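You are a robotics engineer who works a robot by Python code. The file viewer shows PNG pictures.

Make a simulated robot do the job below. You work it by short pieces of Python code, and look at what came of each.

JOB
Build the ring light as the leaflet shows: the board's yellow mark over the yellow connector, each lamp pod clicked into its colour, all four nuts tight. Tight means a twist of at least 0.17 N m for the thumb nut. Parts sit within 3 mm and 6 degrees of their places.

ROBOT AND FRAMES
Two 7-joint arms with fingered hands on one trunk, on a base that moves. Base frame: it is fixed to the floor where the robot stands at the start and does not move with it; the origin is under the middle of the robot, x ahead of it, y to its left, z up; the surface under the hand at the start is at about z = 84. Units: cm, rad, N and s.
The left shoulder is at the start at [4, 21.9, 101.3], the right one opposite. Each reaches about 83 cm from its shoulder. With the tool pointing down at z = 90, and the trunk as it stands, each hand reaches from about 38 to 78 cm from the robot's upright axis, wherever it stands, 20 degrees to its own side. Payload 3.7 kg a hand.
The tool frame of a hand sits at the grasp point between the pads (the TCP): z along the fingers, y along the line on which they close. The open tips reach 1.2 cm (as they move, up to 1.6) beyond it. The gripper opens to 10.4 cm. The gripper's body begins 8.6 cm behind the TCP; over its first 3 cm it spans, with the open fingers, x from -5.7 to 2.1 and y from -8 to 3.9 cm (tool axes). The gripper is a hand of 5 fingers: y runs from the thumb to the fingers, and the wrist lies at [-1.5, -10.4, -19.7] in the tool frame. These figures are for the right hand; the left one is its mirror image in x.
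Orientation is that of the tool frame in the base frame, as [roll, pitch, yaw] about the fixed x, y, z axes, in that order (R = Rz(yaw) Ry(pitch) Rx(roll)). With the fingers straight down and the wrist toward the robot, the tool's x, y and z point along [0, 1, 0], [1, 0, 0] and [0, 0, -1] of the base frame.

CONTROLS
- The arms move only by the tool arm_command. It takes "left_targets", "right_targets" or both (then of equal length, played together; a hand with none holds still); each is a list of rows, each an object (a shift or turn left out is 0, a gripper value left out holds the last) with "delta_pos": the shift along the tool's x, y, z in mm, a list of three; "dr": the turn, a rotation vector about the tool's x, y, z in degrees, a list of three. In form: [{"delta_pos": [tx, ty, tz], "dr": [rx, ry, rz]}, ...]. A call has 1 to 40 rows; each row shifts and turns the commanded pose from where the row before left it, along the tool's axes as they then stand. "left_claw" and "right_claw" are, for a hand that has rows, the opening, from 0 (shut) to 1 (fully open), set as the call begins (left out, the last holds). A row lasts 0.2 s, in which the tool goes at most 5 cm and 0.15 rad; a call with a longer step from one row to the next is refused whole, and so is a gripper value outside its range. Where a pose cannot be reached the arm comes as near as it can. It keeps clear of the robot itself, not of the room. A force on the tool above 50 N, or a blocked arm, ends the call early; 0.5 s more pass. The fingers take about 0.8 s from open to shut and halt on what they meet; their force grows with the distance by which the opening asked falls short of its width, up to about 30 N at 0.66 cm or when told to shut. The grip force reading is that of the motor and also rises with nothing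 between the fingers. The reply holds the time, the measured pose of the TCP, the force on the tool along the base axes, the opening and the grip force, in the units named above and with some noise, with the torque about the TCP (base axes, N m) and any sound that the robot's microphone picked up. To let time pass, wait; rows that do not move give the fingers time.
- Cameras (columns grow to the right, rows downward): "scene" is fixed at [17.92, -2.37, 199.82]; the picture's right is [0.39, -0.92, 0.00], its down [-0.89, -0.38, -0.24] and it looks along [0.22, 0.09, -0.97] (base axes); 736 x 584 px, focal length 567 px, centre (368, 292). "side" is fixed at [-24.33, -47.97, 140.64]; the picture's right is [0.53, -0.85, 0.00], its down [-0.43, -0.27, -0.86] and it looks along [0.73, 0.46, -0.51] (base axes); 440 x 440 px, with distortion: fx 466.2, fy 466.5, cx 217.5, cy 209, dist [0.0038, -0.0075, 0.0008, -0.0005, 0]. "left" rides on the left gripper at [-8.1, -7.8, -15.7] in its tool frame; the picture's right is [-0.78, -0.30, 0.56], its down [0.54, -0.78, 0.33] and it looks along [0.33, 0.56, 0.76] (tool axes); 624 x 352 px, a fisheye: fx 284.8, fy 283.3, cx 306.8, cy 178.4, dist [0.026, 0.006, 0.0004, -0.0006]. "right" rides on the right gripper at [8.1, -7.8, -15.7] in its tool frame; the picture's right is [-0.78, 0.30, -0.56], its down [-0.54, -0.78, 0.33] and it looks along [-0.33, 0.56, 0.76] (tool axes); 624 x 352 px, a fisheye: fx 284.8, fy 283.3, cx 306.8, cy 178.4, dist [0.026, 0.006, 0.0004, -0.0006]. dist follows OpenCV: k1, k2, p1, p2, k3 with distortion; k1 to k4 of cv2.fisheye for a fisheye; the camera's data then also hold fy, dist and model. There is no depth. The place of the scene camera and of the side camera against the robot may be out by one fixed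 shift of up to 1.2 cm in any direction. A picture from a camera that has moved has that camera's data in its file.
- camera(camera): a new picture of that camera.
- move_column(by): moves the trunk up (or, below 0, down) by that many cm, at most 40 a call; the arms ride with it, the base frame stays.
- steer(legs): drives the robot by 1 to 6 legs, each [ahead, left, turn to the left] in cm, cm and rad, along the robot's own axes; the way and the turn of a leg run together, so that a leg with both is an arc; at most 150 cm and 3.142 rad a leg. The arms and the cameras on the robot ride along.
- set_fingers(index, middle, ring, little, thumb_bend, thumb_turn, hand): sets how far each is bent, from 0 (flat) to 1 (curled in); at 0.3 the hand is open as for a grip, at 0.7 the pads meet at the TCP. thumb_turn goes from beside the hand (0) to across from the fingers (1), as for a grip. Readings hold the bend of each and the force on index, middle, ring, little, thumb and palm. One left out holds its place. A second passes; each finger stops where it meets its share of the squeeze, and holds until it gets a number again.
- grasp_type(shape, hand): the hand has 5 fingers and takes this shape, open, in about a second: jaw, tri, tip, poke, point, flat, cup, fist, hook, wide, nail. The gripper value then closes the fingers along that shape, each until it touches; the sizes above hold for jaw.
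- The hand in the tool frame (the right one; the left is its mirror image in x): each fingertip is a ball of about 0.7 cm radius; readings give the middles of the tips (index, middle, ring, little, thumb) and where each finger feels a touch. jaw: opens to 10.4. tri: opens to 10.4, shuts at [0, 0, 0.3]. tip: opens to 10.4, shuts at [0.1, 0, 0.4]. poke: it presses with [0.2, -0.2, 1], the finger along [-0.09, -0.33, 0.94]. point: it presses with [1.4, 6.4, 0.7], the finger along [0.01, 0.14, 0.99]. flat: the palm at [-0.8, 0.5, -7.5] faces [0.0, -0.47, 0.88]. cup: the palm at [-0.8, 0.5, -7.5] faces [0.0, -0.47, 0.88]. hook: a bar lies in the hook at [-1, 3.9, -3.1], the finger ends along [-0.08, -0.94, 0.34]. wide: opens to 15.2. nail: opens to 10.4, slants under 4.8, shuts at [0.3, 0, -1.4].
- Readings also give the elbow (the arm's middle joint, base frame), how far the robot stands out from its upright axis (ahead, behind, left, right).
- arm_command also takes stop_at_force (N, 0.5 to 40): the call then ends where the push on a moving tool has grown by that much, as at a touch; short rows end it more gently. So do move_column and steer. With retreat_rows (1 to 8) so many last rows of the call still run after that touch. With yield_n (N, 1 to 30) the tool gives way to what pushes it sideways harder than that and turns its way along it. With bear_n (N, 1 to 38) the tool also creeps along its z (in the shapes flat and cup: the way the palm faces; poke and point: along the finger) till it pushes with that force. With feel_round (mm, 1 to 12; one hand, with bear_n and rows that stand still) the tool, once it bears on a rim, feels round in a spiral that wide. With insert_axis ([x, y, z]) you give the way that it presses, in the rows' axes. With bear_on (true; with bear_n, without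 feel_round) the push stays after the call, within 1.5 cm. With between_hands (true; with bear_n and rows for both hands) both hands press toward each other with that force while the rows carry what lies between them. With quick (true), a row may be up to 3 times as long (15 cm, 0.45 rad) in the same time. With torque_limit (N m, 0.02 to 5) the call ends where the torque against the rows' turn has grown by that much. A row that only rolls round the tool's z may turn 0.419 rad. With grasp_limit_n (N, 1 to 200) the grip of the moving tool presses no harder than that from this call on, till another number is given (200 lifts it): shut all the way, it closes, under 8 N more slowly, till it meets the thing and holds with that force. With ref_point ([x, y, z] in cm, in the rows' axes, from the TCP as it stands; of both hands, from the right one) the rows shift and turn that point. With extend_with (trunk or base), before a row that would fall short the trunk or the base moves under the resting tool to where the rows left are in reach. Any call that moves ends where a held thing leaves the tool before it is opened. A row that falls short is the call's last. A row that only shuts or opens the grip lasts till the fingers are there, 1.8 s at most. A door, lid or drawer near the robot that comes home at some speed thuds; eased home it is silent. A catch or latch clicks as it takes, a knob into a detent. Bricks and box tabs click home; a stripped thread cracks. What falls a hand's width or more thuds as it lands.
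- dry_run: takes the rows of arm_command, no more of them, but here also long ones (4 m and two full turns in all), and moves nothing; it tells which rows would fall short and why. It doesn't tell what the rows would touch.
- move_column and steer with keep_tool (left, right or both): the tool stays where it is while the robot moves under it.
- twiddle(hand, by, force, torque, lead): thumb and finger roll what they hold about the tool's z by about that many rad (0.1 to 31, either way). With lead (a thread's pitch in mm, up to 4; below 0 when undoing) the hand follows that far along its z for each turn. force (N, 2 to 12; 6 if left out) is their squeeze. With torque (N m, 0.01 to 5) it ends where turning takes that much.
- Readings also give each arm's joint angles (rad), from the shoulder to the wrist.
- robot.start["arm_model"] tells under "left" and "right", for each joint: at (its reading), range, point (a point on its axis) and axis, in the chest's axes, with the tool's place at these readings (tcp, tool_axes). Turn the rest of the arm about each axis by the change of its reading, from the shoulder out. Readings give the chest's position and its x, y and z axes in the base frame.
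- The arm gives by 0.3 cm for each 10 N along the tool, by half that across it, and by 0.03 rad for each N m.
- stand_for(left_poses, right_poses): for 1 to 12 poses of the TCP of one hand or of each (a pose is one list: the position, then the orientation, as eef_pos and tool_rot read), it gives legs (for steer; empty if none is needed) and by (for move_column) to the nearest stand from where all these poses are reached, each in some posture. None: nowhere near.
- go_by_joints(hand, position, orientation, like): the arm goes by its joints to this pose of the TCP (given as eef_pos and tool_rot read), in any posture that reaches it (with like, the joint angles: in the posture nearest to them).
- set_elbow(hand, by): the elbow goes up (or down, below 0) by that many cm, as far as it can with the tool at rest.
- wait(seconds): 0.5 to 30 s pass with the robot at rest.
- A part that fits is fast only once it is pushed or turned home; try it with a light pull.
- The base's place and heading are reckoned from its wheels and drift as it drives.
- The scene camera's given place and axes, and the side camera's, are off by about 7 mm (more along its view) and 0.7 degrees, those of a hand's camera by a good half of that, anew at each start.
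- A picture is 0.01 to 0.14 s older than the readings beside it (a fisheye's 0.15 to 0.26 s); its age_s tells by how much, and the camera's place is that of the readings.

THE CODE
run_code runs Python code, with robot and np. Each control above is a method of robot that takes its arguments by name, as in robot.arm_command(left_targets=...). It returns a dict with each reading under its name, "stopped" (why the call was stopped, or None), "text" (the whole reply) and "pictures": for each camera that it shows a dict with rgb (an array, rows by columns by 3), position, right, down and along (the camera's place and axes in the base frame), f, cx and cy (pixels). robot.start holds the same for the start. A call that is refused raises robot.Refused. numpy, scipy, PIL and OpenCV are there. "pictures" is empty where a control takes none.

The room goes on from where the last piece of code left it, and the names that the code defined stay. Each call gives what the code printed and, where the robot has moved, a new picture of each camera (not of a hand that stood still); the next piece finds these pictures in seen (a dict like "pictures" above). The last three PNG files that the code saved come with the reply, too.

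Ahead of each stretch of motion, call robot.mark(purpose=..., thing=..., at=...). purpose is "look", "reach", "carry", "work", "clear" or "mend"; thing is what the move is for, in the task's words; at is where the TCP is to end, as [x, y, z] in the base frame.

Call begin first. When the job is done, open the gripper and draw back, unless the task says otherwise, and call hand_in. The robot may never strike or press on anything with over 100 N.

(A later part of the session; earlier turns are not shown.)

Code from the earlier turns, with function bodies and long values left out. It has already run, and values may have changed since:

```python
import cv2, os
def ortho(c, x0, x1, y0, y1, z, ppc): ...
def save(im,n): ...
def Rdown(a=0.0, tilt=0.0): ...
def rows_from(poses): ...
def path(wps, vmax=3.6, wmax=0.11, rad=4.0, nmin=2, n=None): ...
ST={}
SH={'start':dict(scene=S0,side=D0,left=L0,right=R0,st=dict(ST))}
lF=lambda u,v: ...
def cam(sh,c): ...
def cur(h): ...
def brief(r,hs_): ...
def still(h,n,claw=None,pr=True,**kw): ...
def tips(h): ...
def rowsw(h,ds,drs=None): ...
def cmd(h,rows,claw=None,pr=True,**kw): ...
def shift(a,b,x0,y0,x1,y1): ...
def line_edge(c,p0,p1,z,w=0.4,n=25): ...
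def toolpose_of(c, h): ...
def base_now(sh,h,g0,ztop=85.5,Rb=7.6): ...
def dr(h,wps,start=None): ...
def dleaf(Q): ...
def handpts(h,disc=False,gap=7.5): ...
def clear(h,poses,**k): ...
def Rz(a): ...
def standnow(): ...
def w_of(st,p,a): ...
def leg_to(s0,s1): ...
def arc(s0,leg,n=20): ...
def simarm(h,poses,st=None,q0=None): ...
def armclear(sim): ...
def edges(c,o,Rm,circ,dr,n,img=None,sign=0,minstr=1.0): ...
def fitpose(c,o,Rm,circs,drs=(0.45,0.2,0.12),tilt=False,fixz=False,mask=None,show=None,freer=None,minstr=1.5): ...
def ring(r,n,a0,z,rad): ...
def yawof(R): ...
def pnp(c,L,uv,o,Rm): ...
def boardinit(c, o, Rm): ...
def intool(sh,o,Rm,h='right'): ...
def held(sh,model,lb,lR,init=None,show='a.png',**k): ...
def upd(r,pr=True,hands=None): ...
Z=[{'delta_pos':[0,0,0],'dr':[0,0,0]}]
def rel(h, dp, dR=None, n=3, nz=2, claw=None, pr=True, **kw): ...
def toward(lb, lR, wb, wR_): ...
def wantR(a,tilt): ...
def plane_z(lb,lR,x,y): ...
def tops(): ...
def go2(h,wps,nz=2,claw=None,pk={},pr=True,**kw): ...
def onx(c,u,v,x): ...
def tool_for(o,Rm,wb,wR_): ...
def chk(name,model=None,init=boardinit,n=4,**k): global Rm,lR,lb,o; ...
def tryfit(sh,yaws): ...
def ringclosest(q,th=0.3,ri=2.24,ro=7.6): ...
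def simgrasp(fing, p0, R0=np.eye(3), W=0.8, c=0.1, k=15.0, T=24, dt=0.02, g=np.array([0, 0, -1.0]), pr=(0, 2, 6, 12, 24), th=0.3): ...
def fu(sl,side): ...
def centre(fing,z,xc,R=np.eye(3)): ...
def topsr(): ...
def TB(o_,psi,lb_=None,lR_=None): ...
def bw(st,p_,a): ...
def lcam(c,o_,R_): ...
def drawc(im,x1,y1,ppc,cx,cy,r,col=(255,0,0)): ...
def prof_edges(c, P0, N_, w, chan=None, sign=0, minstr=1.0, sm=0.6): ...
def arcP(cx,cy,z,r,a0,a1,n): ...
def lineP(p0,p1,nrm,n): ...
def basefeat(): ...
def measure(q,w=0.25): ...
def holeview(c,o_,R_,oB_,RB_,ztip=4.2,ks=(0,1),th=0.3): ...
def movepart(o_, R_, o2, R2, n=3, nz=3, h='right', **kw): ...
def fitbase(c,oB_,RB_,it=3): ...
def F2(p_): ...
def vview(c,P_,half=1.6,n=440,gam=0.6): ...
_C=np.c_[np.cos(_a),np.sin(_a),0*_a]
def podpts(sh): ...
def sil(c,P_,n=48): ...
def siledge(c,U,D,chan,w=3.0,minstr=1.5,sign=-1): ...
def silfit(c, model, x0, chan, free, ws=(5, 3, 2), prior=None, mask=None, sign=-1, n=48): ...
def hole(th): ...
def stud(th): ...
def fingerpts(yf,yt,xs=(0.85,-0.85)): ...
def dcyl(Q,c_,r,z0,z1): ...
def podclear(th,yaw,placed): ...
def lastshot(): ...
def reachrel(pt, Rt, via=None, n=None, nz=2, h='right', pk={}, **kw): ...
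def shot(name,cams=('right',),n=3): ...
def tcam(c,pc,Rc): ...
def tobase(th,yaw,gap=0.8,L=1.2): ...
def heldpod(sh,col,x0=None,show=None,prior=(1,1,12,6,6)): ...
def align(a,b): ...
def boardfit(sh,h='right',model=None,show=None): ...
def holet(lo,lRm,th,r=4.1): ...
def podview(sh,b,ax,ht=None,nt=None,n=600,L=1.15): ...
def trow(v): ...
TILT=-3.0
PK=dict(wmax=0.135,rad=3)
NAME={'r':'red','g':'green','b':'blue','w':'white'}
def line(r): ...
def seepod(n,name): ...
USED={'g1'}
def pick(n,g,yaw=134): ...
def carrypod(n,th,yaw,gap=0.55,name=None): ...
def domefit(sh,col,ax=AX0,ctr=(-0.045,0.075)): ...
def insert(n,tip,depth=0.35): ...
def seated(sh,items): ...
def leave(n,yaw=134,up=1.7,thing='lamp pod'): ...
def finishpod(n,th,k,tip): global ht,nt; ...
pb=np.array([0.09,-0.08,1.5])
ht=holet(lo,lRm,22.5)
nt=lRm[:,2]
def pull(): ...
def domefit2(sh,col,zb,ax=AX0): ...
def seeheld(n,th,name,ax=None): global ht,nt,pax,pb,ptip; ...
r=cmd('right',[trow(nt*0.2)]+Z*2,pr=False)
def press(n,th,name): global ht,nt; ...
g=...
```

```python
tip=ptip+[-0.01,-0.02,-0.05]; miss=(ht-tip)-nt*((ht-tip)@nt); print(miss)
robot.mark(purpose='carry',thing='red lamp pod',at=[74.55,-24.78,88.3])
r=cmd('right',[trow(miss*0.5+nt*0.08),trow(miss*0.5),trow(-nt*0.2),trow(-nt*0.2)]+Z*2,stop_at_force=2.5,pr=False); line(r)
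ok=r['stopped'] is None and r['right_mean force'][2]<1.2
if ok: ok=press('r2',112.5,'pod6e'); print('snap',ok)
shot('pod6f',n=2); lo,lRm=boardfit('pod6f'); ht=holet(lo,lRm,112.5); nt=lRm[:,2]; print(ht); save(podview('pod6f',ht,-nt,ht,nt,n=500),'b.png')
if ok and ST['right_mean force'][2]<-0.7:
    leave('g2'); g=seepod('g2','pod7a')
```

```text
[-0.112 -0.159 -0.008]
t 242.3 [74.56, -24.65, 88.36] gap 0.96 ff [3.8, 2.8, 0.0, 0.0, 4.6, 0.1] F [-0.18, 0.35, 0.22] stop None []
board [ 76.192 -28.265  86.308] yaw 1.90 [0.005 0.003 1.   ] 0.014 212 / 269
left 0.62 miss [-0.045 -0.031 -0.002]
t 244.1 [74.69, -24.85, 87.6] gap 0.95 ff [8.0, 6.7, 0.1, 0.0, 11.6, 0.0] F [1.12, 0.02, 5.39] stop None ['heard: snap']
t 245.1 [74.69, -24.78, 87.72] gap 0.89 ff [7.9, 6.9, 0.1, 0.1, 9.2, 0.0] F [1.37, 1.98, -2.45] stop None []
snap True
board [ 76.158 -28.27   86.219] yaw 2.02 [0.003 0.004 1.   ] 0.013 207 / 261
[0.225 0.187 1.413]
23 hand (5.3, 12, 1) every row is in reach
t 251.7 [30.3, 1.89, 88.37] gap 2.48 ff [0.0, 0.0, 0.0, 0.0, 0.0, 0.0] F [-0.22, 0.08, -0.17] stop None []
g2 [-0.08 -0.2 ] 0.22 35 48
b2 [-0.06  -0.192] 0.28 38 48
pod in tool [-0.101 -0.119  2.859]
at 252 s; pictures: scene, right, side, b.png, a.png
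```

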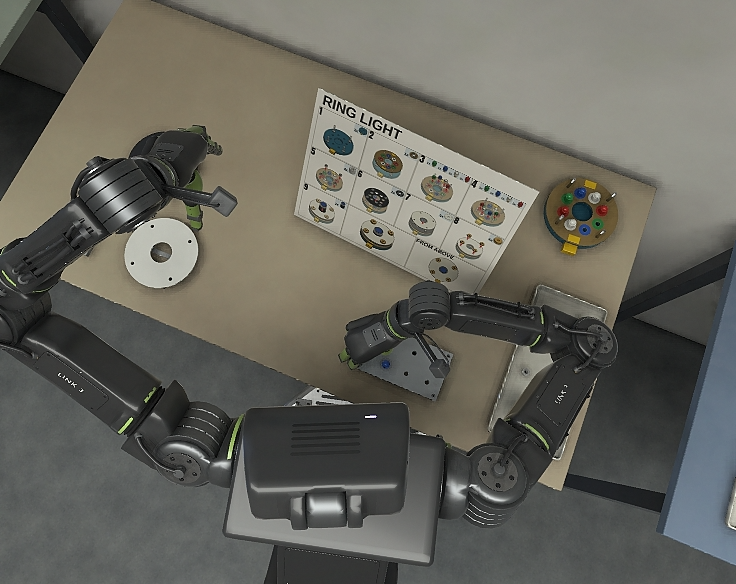

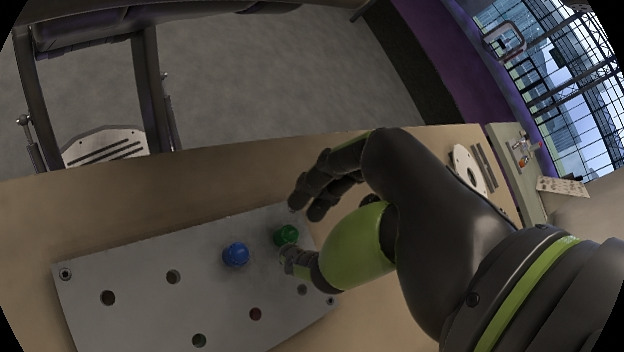

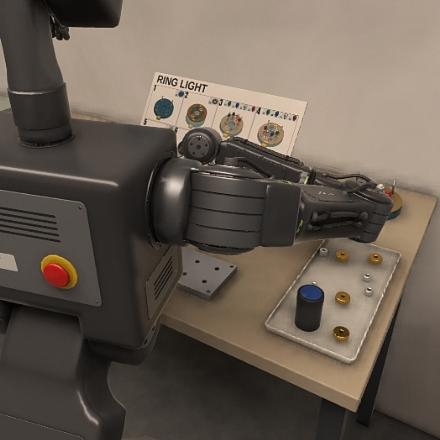

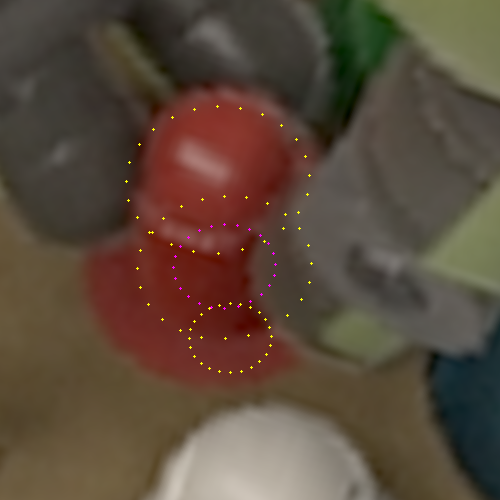

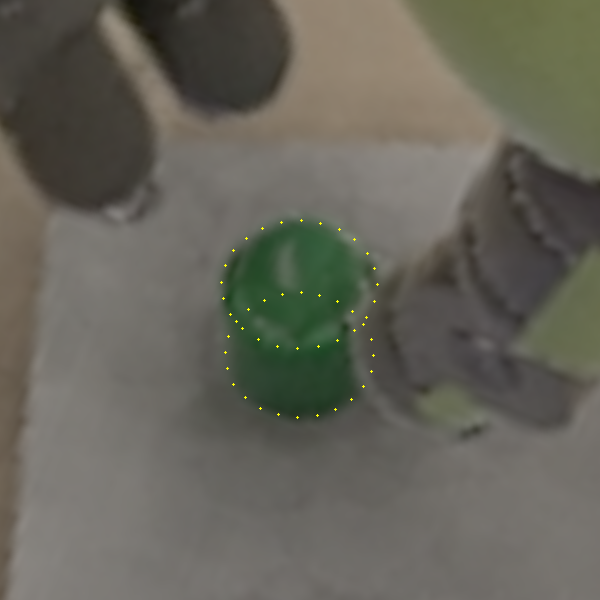

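```python
pick('g2',g+[0,0.08,0.02]); ZP=ST['right_eef_pos'][2]; carrypod('g2',247.5,70); _=seeheld('g2',247.5,'pod7b')
```

```text
t 252.9 [30.47, 1.9, 86.91] gap 2.48 ff [0.0, 0.1, 0.0, 0.1, 0.1, 0.0] F [-0.5, -0.2, 0.1] stop None []
t 254.6 [30.47, 1.91, 86.94] gap 0.89 ff [1.8, 2.8, 0.1, 0.0, 3.2, 0.1] F [-0.06, 0.19, 0.66] stop None []
[[0.45, 0.55, 0.43], [-0.63, 0.72, 0.4], None, None, [-0.09, -0.71, 0.31]]
23 hand (6.0, 10, 1) every row is in reach
t 260.4 [74.31, -32.27, 89.35] gap 0.84 ff [0.4, 1.9, 0.0, 0.0, 2.3, 0.1] F [-0.13, -0.19, -0.27] stop None []
board [ 76.183 -28.028  86.272] yaw 1.69 [ 0.014 -0.01   1.   ] 0.023 205 / 294
bottom [-0.173 -0.192  1.42 ] hole [-0.245  0.194  3.027] [-0.011  0.045 -0.999] tip miss [-0.099  0.468  0.022] height 0.49 lean 0.8
at 260 s; pictures: scene, right, side, a.png
```

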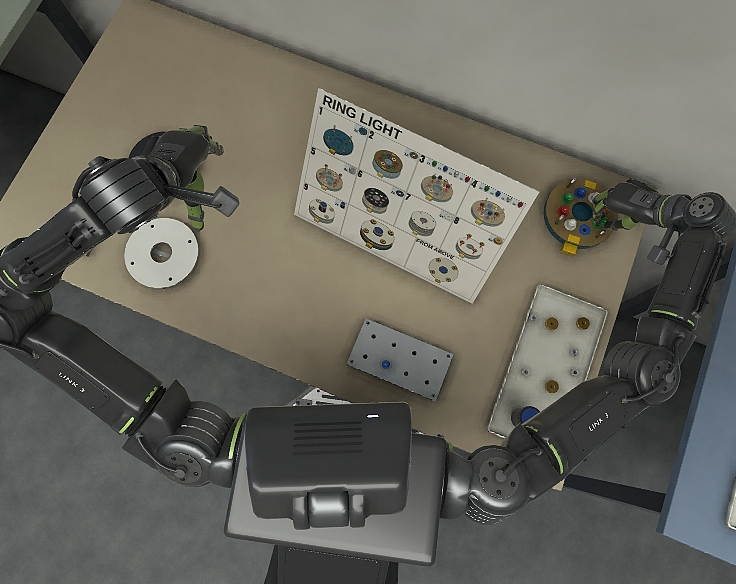

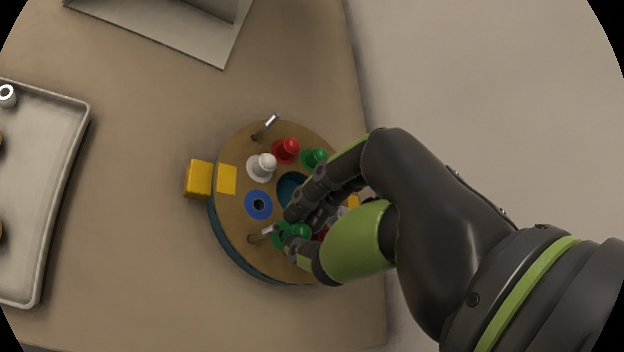

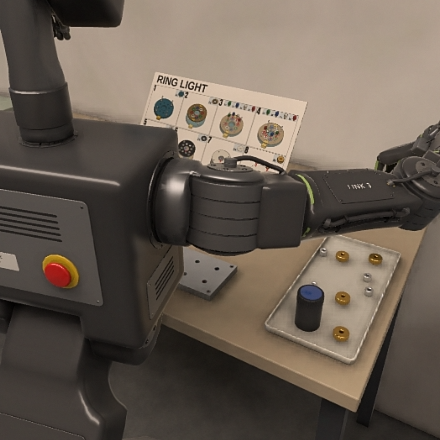

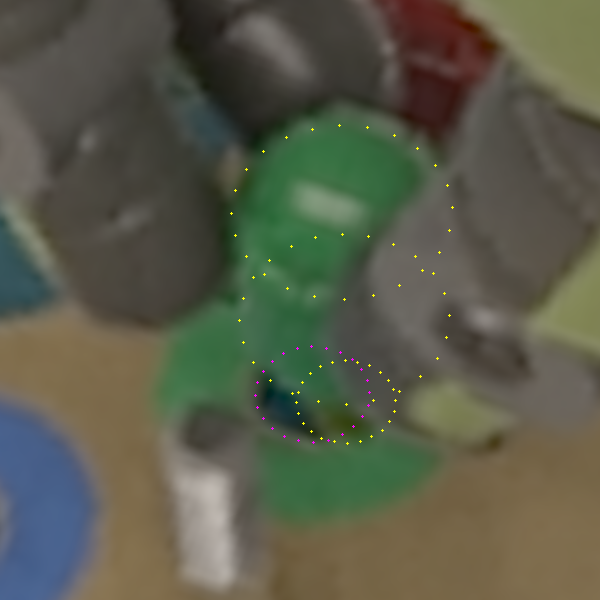

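```python
print(ST['right_fingertips'],ST['right_touch'],ST['right_grip_force'])
c=shot('pod7bb',n=6); pc,Rc=toolpose_of(SH['pod7bb']['right'],'right'); q=tcam(c,pc,Rc)
im,to,a=vview(q,[0,-0.1,-1.3],half=2.2,n=700,gam=0.5)
im=np.clip((im.astype(float)-im.mean())*1.6+im.mean(),0,255).astype(np.uint8)
print(domefit2('pod7bb','g',1.42))
save(im,'a.png'); boardfit('pod7bb',show='b.png')
```

```text
[[0.76, 0.78, 0.35], [-0.93, 0.98, 0.28], [-2.49, -0.62, -6.07], [-3.59, -0.71, -6.65], [-0.01, -1.18, 0.36]] [[0.29, 0.41, 0.31], [-0.6, 0.49, 0.32], None, None, [-0.03, -0.91, 0.32]] 3.0
[-0.18  -0.245  1.42 ]
board [ 76.185 -28.024  86.275] yaw 1.71 [ 0.013 -0.009  1.   ] 0.023 206 / 296
at 260 s; pictures: a.png, b.png
```

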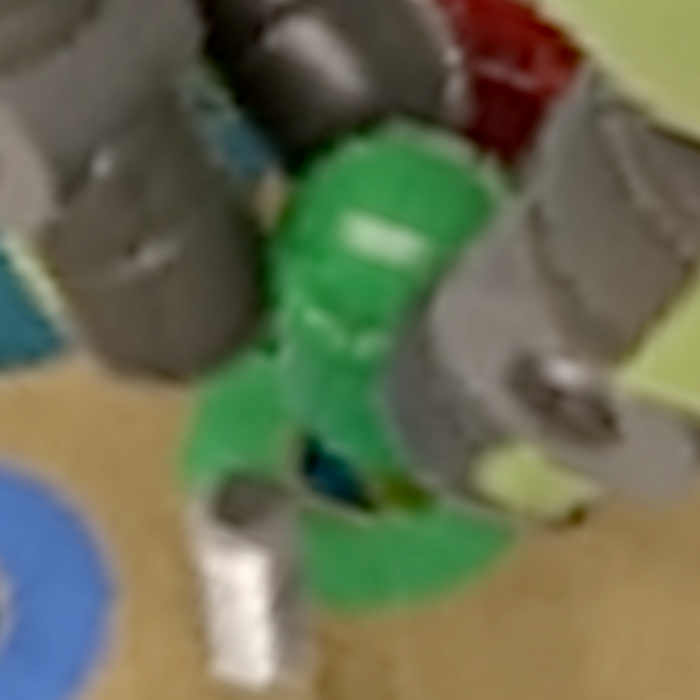

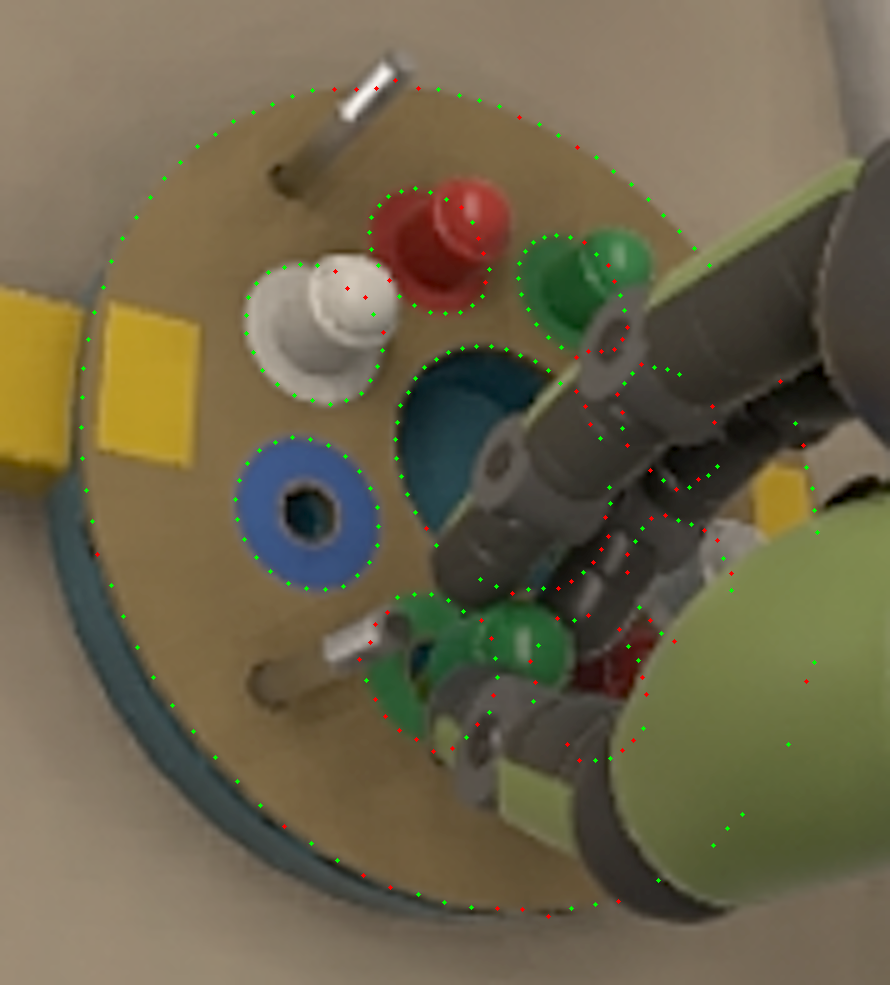

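```python
def finishpod(n,th,k,tip):
    global ht,nt
    tip=np.array(tip); ok=insert(n,tip)
    if not ok:
        shot('pod%dx'%k,n=2); lo,lRm=boardfit('pod%dx'%k); ht=holet(lo,lRm,th); nt=lRm[:,2]; miss=(ht-tip)-nt*((ht-tip)@nt); print('on the edge, miss',miss,'height',(tip-ht)@nt)
        if 0.1<np.linalg.norm(miss)<0.35:
            r=cmd('right',[trow(miss*0.5+nt*0.08),trow(miss*0.5),trow(-nt*0.2),trow(-nt*0.2)]+Z*2,stop_at_force=2.5,pr=False); line(r)
            ok=r['stopped'] is None and r['right_mean force'][2]<1.2
    if ok: ok=press(n,th,'pod%dc'%k); print('snap',ok)
    shot('pod%dd'%k,n=2); lo,lRm=boardfit('pod%dd'%k); ht=holet(lo,lRm,th); nt=lRm[:,2]; print(ht); save(podview('pod%dd'%k,ht,-nt,ht,nt,n=500),'b.png')
    return ok and ST['right_mean force'][2]<-0.7
if finishpod('g2',247.5,7,ptip+[0.0,0.0,0]):
    leave('b2'); g=seepod('b2','pod8a')
```

```text
t 262.0 [74.57, -31.83, 88.45] gap 0.8 ff [0.3, 2.1, 0.0, 0.0, 2.7, 0.0] F [-0.17, -0.08, -0.33] stop None []
board [ 76.097 -28.279  86.329] yaw 1.86 [ 0.007 -0.     1.   ] 0.022 206 / 290
left 0.67 miss [ 0.034 -0.144 -0.008]
t 263.8 [74.55, -32.07, 87.63] gap 0.66 ff [4.6, 7.8, 0.0, 0.0, 11.9, 0.0] F [-1.84, -1.75, 6.94] stop None ['heard: snap']
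t 264.9 [74.66, -31.93, 87.68] gap 0.62 ff [4.3, 7.5, 0.0, 0.1, 9.1, 0.0] F [-2.0, -0.26, -4.18] stop None []
snap True
board [ 76.204 -28.26   86.296] yaw 2.07 [0.004 0.001 1.   ] 0.024 191 / 291
[-0.13  -0.2    1.426]
21 hand (5.5, 11, 1) every row is in reach
t 272.0 [30.62, -2.02, 88.99] gap 2.51 ff [0.1, 0.0, 0.0, 0.0, 0.0, 0.0] F [0.11, -0.03, -0.25] stop None []
b2 [ 0.087 -0.046] 0.09 47 48
pod in tool [ 0.359 -0.218  3.46 ]
at 272 s; pictures: scene, right, side, b.png, a.png
```

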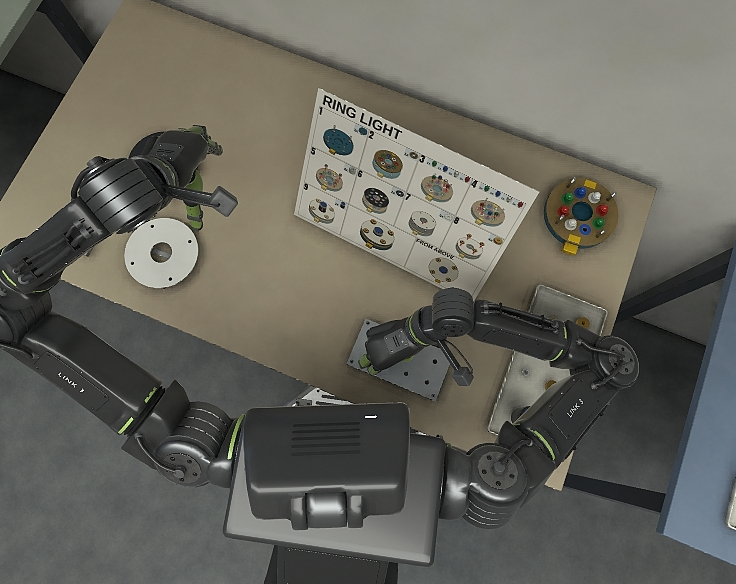

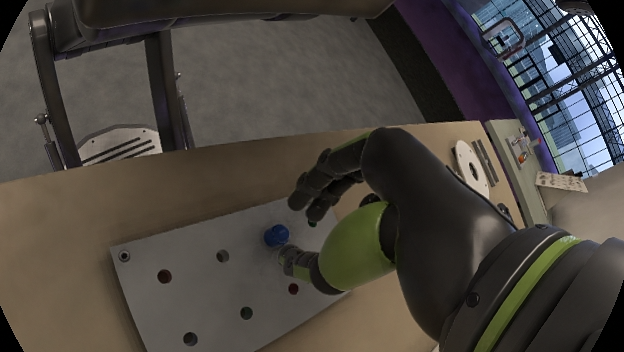

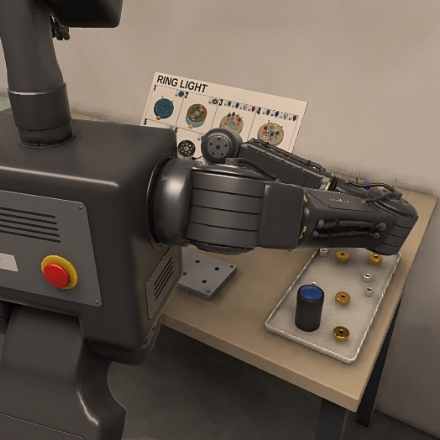

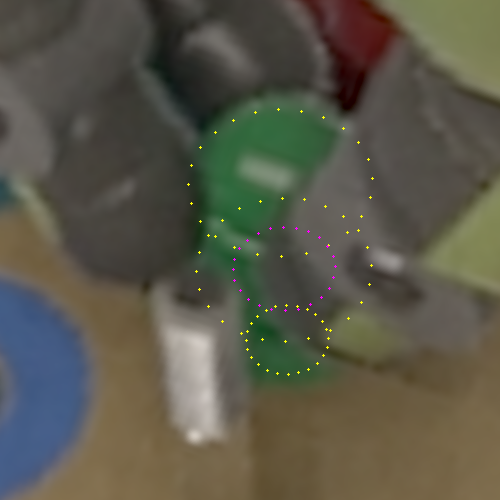

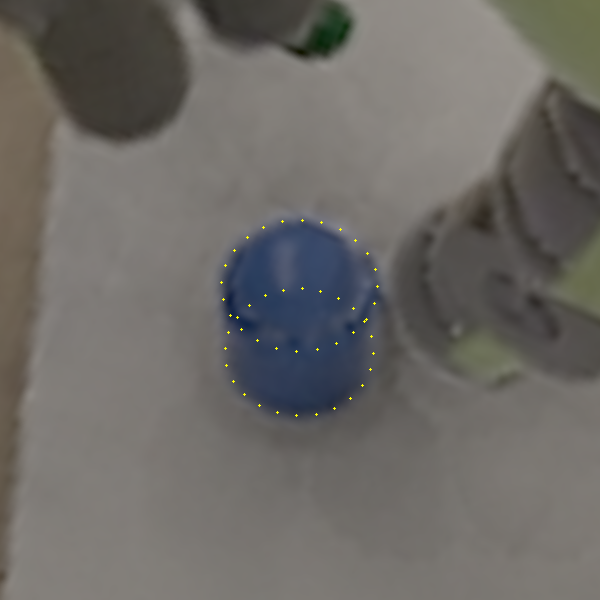

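```python
pick('b2',g+[0,0.05,0.02]); ZP=ST['right_eef_pos'][2]; carrypod('b2',202.5,22); _=seeheld('b2',202.5,'pod8b'); print(ST['right_touch'])
```

```text
t 273.4 [30.38, -2.37, 86.72] gap 2.51 ff [0.1, 0.0, 0.0, 0.0, 0.6, 0.0] F [0.4, 0.4, 0.7] stop None []
t 275.1 [30.34, -2.35, 86.77] gap 0.84 ff [1.7, 2.9, 0.0, 0.0, 3.0, 0.0] F [-0.68, 0.62, 0.46] stop None []
[[0.43, 0.67, 0.56], [-0.57, 0.7, 0.31], None, None, [-0.06, -0.81, 0.25]]
Traceback (most recent call last):
  File "code129", line 1, in <module>
    pick('b2',g+[0,0.05,0.02]); ZP=ST['right_eef_pos'][2]; carrypod('b2',202.5,22); _=seeheld('b2',202.5,'pod8b'); print(ST['right_touch'])
    ~~~~^^^^^^^^^^^^^^^^^^^^^^
  File "code110", line 6, in pick
    ff=r['right_finger forces']; assert min(ff[0],ff[1])>1 and ff[4]>3
                                        ^^^^^^^^^^^^^^^^^^^^^^^^^^^^^^
AssertionError
at 275 s; pictures: scene, right, side
```

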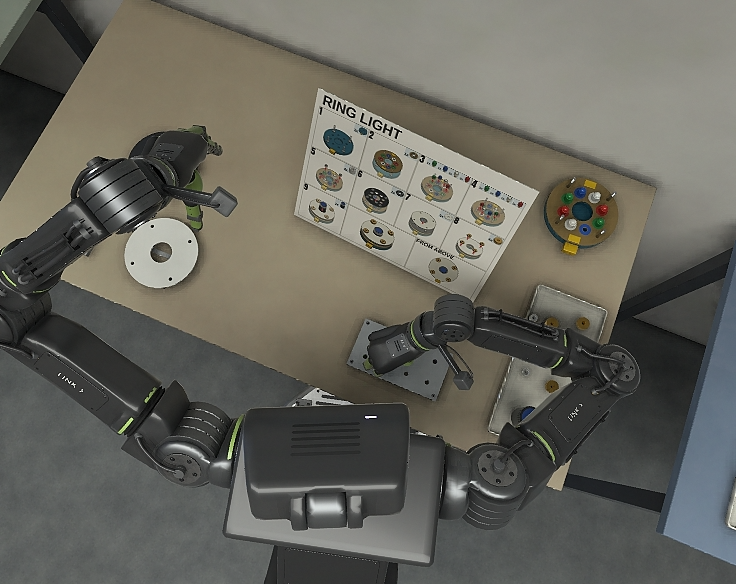

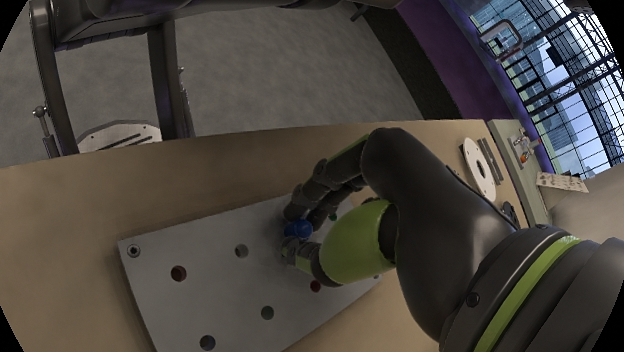

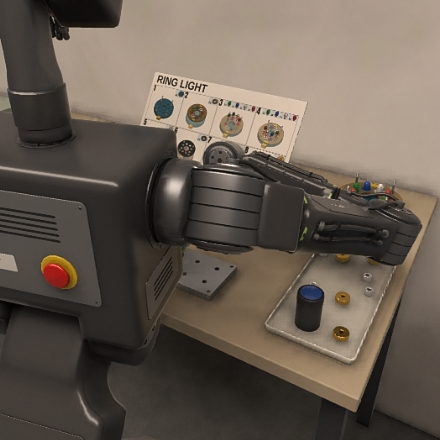

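```python
USED.add('b2'); ZP=ST['right_eef_pos'][2]; carrypod('b2',202.5,22); _=seeheld('b2',202.5,'pod8b'); print(ST['right_touch'])
```

```text
23 hand (6.1, 9, 1) every row is in reach
t 280.5 [72.44, -30.23, 89.43] gap 0.78 ff [2.0, 2.7, 0.0, 0.0, 3.2, 0.0] F [0.16, 0.36, -0.2] stop None []
board [ 76.135 -28.244  86.271] yaw 2.09 [0.006 0.002 1.   ] 0.024 207 / 299
bottom [-0.1   -0.018  1.25 ] hole [0.192 0.006 2.94 ] [ 0.     0.057 -0.998] tip miss [0.271 0.117 0.007] height 0.59 lean 1.2
[[0.45, 0.44, 0.38], [-0.61, 0.74, 0.4], None, None, [-0.09, -0.86, 0.28]]
at 281 s; pictures: scene, right, side, a.png
```

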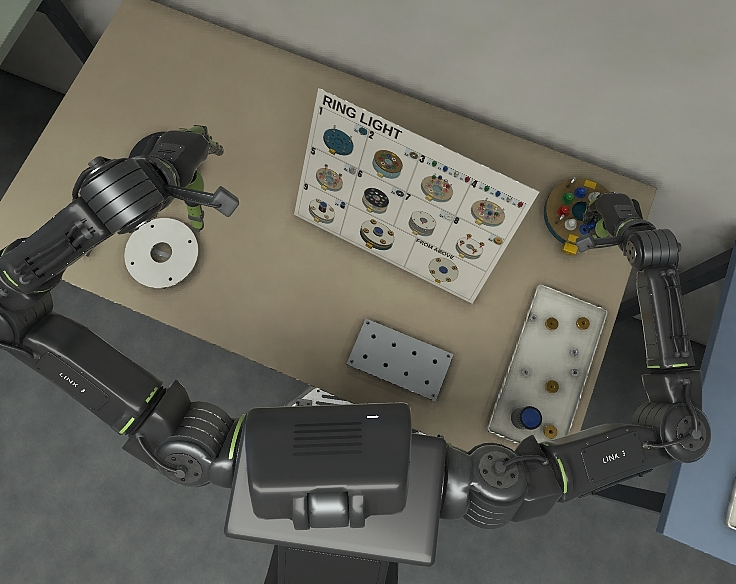

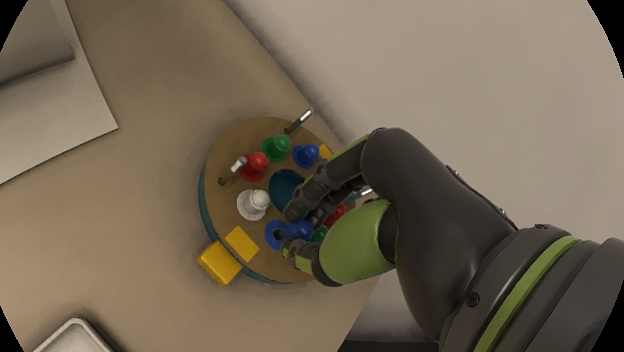

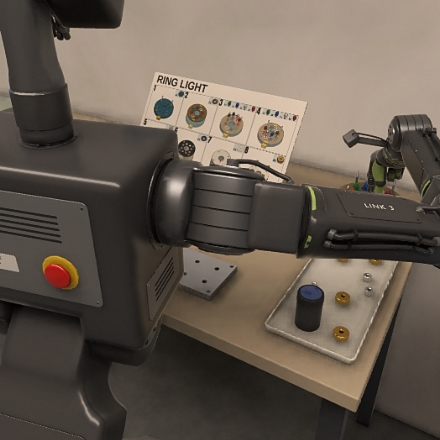

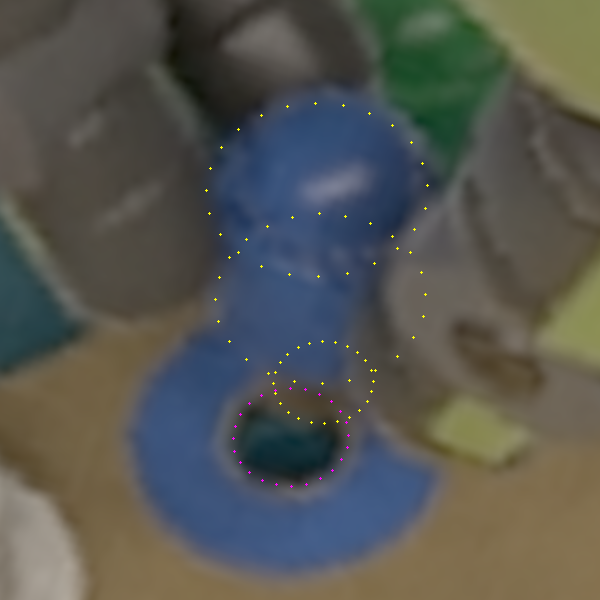

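```python
print(finishpod('b2',202.5,8,ptip+[0.06,0.04,0]))
# shape of spacers and nuts from pictures taken so far
ims=[]
for sh,cn,P_ in [('start','side',(51.31,-25.28,85)),('start','side',(47.9,-35.03,85)),('start','side',(44.12,-36.46,85)),('start','side',(39.64,-33.12,85.1))]:
    im,to,a=vview(cam(sh,cn),P_,half=2,n=340); ims.append(im); print(a)
ims2=[]
for sh,P_ in [('bb1',(51.31,-25.28,85)),('pod7bb',(51.31,-25.28,85)),('pod6b',(51.31,-25.28,85)),('pod7bb',(51.6,-29.02,85.1))]:
    im,to,a=vview(cam(sh,'right'),F2(P_),half=2,n=340); ims2.append(im); print(a)
save(np.vstack([np.hstack(ims),np.hstack(ims2)]),'a.png')
```

```text
t 282.1 [72.27, -29.75, 88.29] gap 0.77 ff [1.3, 3.0, 0.0, 0.0, 3.1, 0.1] F [0.29, -0.03, -0.5] stop None []
board [ 76.169 -28.099  86.368] yaw 1.90 [0.009 0.004 1.   ] 0.027 186 / 288
left 0.62 miss [-0.045  0.046  0.003]
t 283.9 [72.4, -29.96, 87.42] gap 0.79 ff [4.5, 8.4, 0.1, 0.0, 10.8, 0.0] F [1.64, -2.04, 3.04] stop None ['heard: snap']
t 285.1 [72.2, -29.97, 87.55] gap 0.77 ff [5.1, 8.3, 0.0, 0.0, 8.8, 0.0] F [1.62, -0.11, -3.21] stop None []
snap True
board [ 75.965 -28.257  86.391] yaw 1.65 [0.008 0.007 1.   ] 0.028 180 / 295
[-0.04  -0.09   1.079]
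True
55.12316599675393
53.15872549234278
51.62655568331403
50.11262797742453
23.11313683207551
40.80510572077023
39.32003900070952
36.80007463566173
at 285 s; pictures: scene, right, side, b.png, a.png
```

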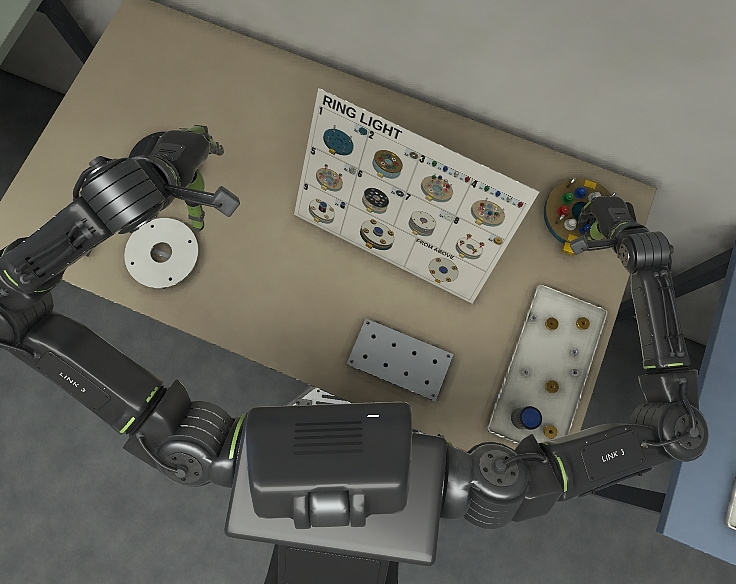

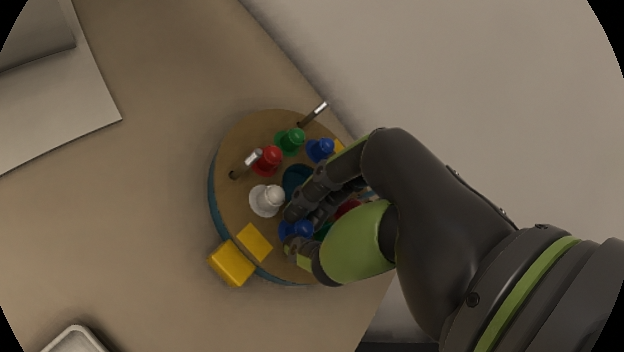

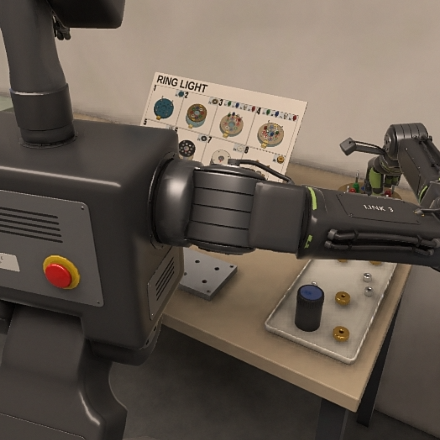

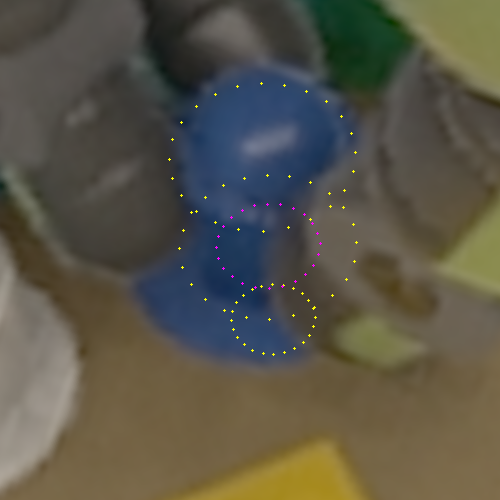

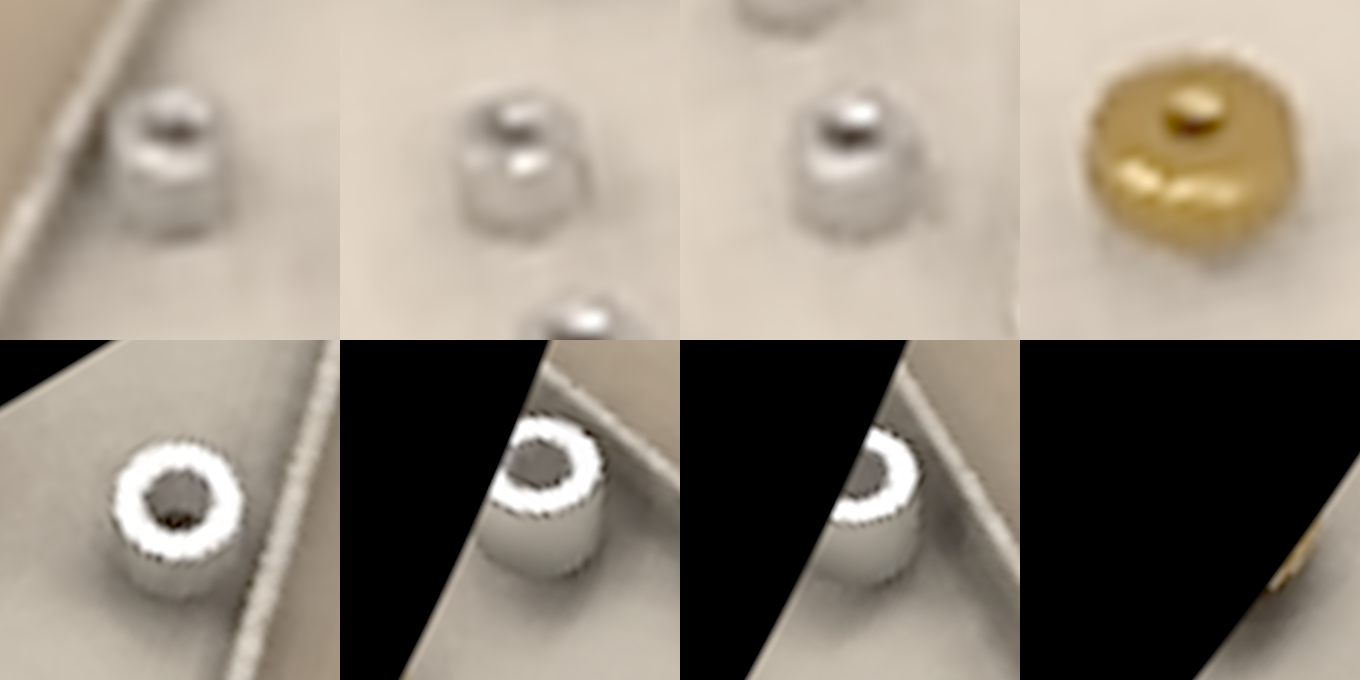

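```python
BC=np.array([76.12,-28.25,86.22]); BYAW=1.9
def F2(p_): p_=np.array(p_,float); return Rz(-0.25)@(p_-[76.76,-27.2,0])+[76.12,-28.25,0]
TR={k:F2(v) for k,v in dict(sp1=(51.31,-25.28,85.5),sp2=(47.9,-35.03,85.5),sp3=(44.12,-36.46,85.5),sp4=(40.35,-27.46,85.5),nA=(51.6,-29.02,85.71),nB=(54.13,-34.81,85.71),nC=(39.64,-33.12,85.71),nD=(31.36,-35.71,85.71),lens=(31.63,-29.93,91.05)).items()}
print({k:np.round(v,2) for k,v in TR.items()})
p,R=cur('right')
for k in ['sp1','sp2','sp3','sp4']:
    out=[]
    for a in (-15,15,45,70,90,120,150,180,195):
        t=dr('right',[(p+[0,0,7],R),(np.r_[TR[k][:2],93]*0.5+(p+[0,0,7])*0.5,Rdown((a+22)/2)),(np.r_[TR[k][:2],91],Rdown(a,-3)),(np.r_[TR[k][:2],85.5],Rdown(a,-3))]); out.append((a,'ok' if t.startswith('every') else '-'))
    print(k,out)
im=ortho(cam('start','scene'),26,61,-41,-21,85.2,32); save(np.clip(255*(im/255.)**1.5,0,255).astype(np.uint8),'a.png')
def spclear(th,yaw,hgt):
    R_=Rdown(yaw,-3); p_=stud(th)+[0,0,hgt]-R_@[0,0.1,1.25]; out=9
    for yf,yt in((1.2,-1.3),(1.9,-1.9)):
        P_,r_=fingerpts(yf,yt); Q=P_@R_.T+p_
        for t in np.arange(22.5,360,45):
            h_=hole(t)+[0,0,0.12]; out=min(out,(dcyl(Q,h_,0.77,86,h_[2]+1.3)-r_).min(),(np.linalg.norm(Q-h_-[0,0,1.34],axis=1)-0.62-r_).min())
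    return out
yaws=list(range(0,91,10)); print('          ',' '.join('%4d'%a for a in yaws))
for th in (45,315,135,225):
    for hgt in (0.1,0.7,1.3): print('%4d %.1f  '%(th,hgt),' '.join('%4.1f'%spclear(th,a,hgt) for a in yaws))
    print('   reach  ',' '.join('%4s'%('ok' if dr('right',[(p+[0,0,7],R),(stud(th)+[0,0,8],Rdown(a,-3)),(stud(th)+[0,0,1.3],Rdown(a,-3))]).startswith('every') else '-') for a in yaws))
```

```text
{'sp1': array([ 50.68, -26.22,  85.5 ]), 'sp2': array([ 47.23, -35.95,  85.5 ]), 'sp3': array([ 43.44, -37.37,  85.5 ]), 'sp4': array([ 39.71, -28.35,  85.5 ]), 'nA': array([ 50.95, -29.96,  85.71]), 'nB': array([ 53.46, -35.76,  85.71]), 'nC': array([ 38.97, -34.01,  85.71]), 'nD': array([ 30.68, -36.56,  85.71]), 'lens': array([ 30.98, -30.78,  91.05])}
sp1 [(-15, '-'), (15, 'ok'), (45, 'ok'), (70, 'ok'), (90, 'ok'), (120, 'ok'), (150, 'ok'), (180, 'ok'), (195, 'ok')]
sp2 [(-15, '-'), (15, 'ok'), (45, 'ok'), (70, 'ok'), (90, 'ok'), (120, 'ok'), (150, 'ok'), (180, 'ok'), (195, 'ok')]
sp3 [(-15, '-'), (15, 'ok'), (45, 'ok'), (70, 'ok'), (90, 'ok'), (120, 'ok'), (150, 'ok'), (180, 'ok'), (195, 'ok')]
sp4 [(-15, '-'), (15, '-'), (45, '-'), (70, 'ok'), (90, 'ok'), (120, 'ok'), (150, 'ok'), (180, 'ok'), (195, 'ok')]
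              0   10   20   30   40   50   60   70   80   90
  45 0.1   -0.7 -0.9 -0.9 -0.7 -0.3 -0.1 -0.5 -0.8 -1.0 -0.8
  45 0.7   -0.5 -0.7 -0.6 -0.5 -0.2 -0.1 -0.4 -0.6 -0.7 -0.6
  45 1.3   -0.2 -0.3 -0.3 -0.1  0.1  0.2 -0.1 -0.3 -0.3 -0.3
   reach     ok   ok   ok   ok   ok   ok   ok    -    -    -
 315 0.1   -0.8 -0.5 -0.1  0.3  0.2 -0.0 -0.3 -0.6 -0.7 -0.7
 315 0.7   -0.6 -0.4 -0.1  0.3  0.3  0.0 -0.2 -0.4 -0.4 -0.3
 315 1.3   -0.3 -0.1  0.2  0.5  0.5  0.3  0.1 -0.1 -0.1 -0.0
   reach     ok   ok   ok   ok   ok   ok    -    -    -    -
 135 0.1   -0.6 -0.7 -0.7 -0.4 -0.1  0.2  0.4  0.0 -0.4 -0.7
 135 0.7   -0.3 -0.4 -0.4 -0.3 -0.1  0.2  0.4  0.1 -0.3 -0.5
 135 1.3    0.1 -0.1 -0.1  0.0  0.2  0.5  0.6  0.3  0.1 -0.2
   reach     ok   ok   ok   ok   ok   ok   ok   ok   ok   ok
 225 0.1   -0.7 -0.4 -0.5 -0.7 -0.7 -0.7 -0.7 -0.6 -0.3 -0.6
 225 0.7   -0.3 -0.1 -0.2 -0.4 -0.4 -0.4 -0.4 -0.3 -0.0 -0.3
 225 1.3   -0.0  0.2  0.1 -0.0 -0.1 -0.1 -0.1  0.1  0.3  0.1
   reach     ok   ok   ok   ok   ok   ok   ok   ok   ok   ok
at 285 s; pictures: scene, side, a.png
```

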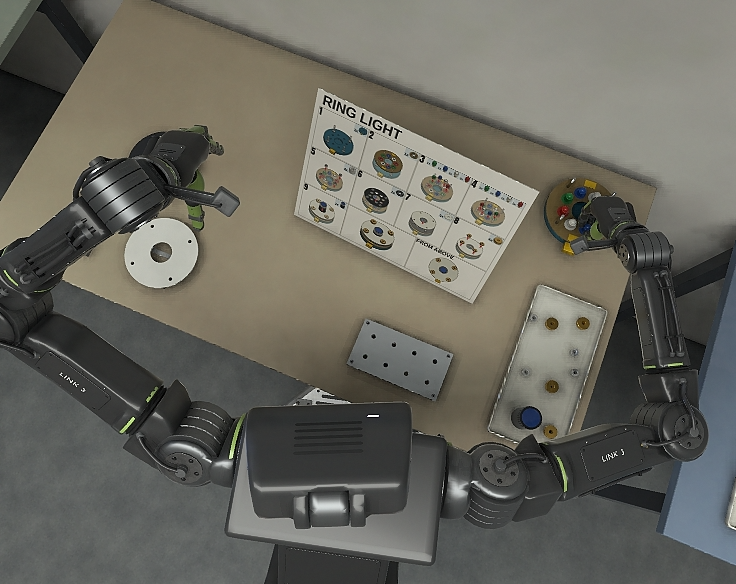

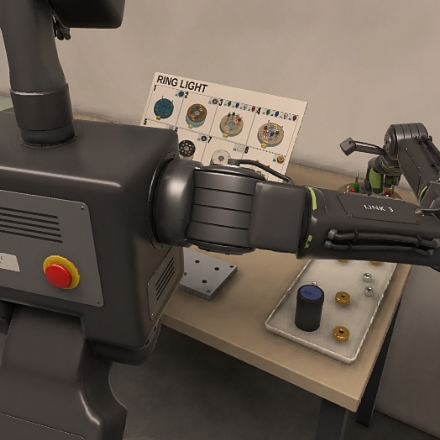

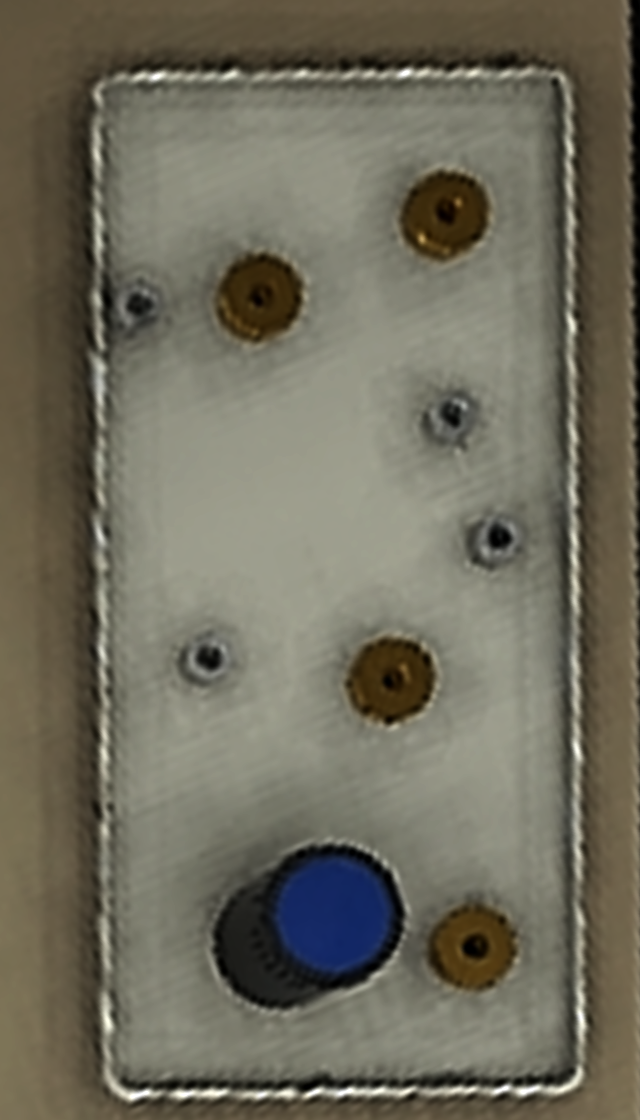

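```python
LS=np.array([0.0,0.08,1.25]); HS=1.2
def tospacer(k,yaw,up=1.7,off=(0,0,0),claw=0.225):
    p,R=cur('right'); a0=np.degrees(np.arctan2(R[1,1],R[0,1])); Rt=Rdown(yaw,TILT); pt=TR[k]-[0,0,HS]-Rt@LS+[0,0,up]+off
    mid=np.r_[0.5*(p[:2]+pt[:2])+[0,-1.5],94.0]
    w=[(np.r_[p[:2],93.5],R),(mid,Rdown(max(45,0.5*(a0+yaw)),TILT)),(pt+[0,0,3.5],Rt),(pt,Rt)]
    ps=path([(p,R)]+w,**PK); cl=clear('right',ps,gap=3); t=dr('right',w); print(len(ps),'hand',cl,t)
    assert cl[0]>1.8 and t.startswith('every')
    robot.mark(purpose='reach',thing='spacer',at=[float(v) for v in pt])
    r=cmd('right',Z*2+rows_from(ps)+Z*2,claw=claw,grasp_limit_n=5,pr=False); line(r)
SPM=[[0,0,0,0.73],[0,0,0,0.4]]
def seespacer(k,name,free=False):
    c=shot(name,n=5) if name not in SH else cam(name,'right'); pc,Rc=toolpose_of(SH[name]['right'],'right')
    o_,R_,inf=fitpose(c,TR[k],np.eye(3),SPM,drs=(0.3,0.2,0.12),fixz=True,freer=[0,1] if free else None); print(o_,o_-TR[k],inf['med'],inf['inl'],inf['n'],[round(x[3],3) for x in inf['circs']],'top in tool',Rc.T@(o_-pc))
    im,to,a=vview(c,o_-[0,0,0.3],half=3,n=700,gam=1.0)
    for z_,r_ in [(0,0.73),(0,0.4),(-HS,0.73)]:
        for q in to(_C[::3]*r_+o_+[0,0,z_]): cv2.circle(im,(int(q[0]),int(q[1])),1,(255,0,0),-1)
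    save(im,'a.png'); return o_
tospacer('sp2',55); g=seespacer('sp2','sp2a',free=True)
```

```text
14 hand (8.7, 2, 10) every row is in reach
t 290.3 [47.28, -35.81, 87.33] gap 2.53 ff [0.0, 0.0, 0.0, 0.0, 0.0, 0.0] F [0.03, 0.02, -0.08] stop None []
[ 47.046 -35.853  85.5  ] [-0.18   0.101  0.   ] 0.019 19 32 [np.float64(0.632), np.float64(0.483)] top in tool [-0.008 -0.326  1.663]
at 290 s; pictures: scene, right, side, a.png
```

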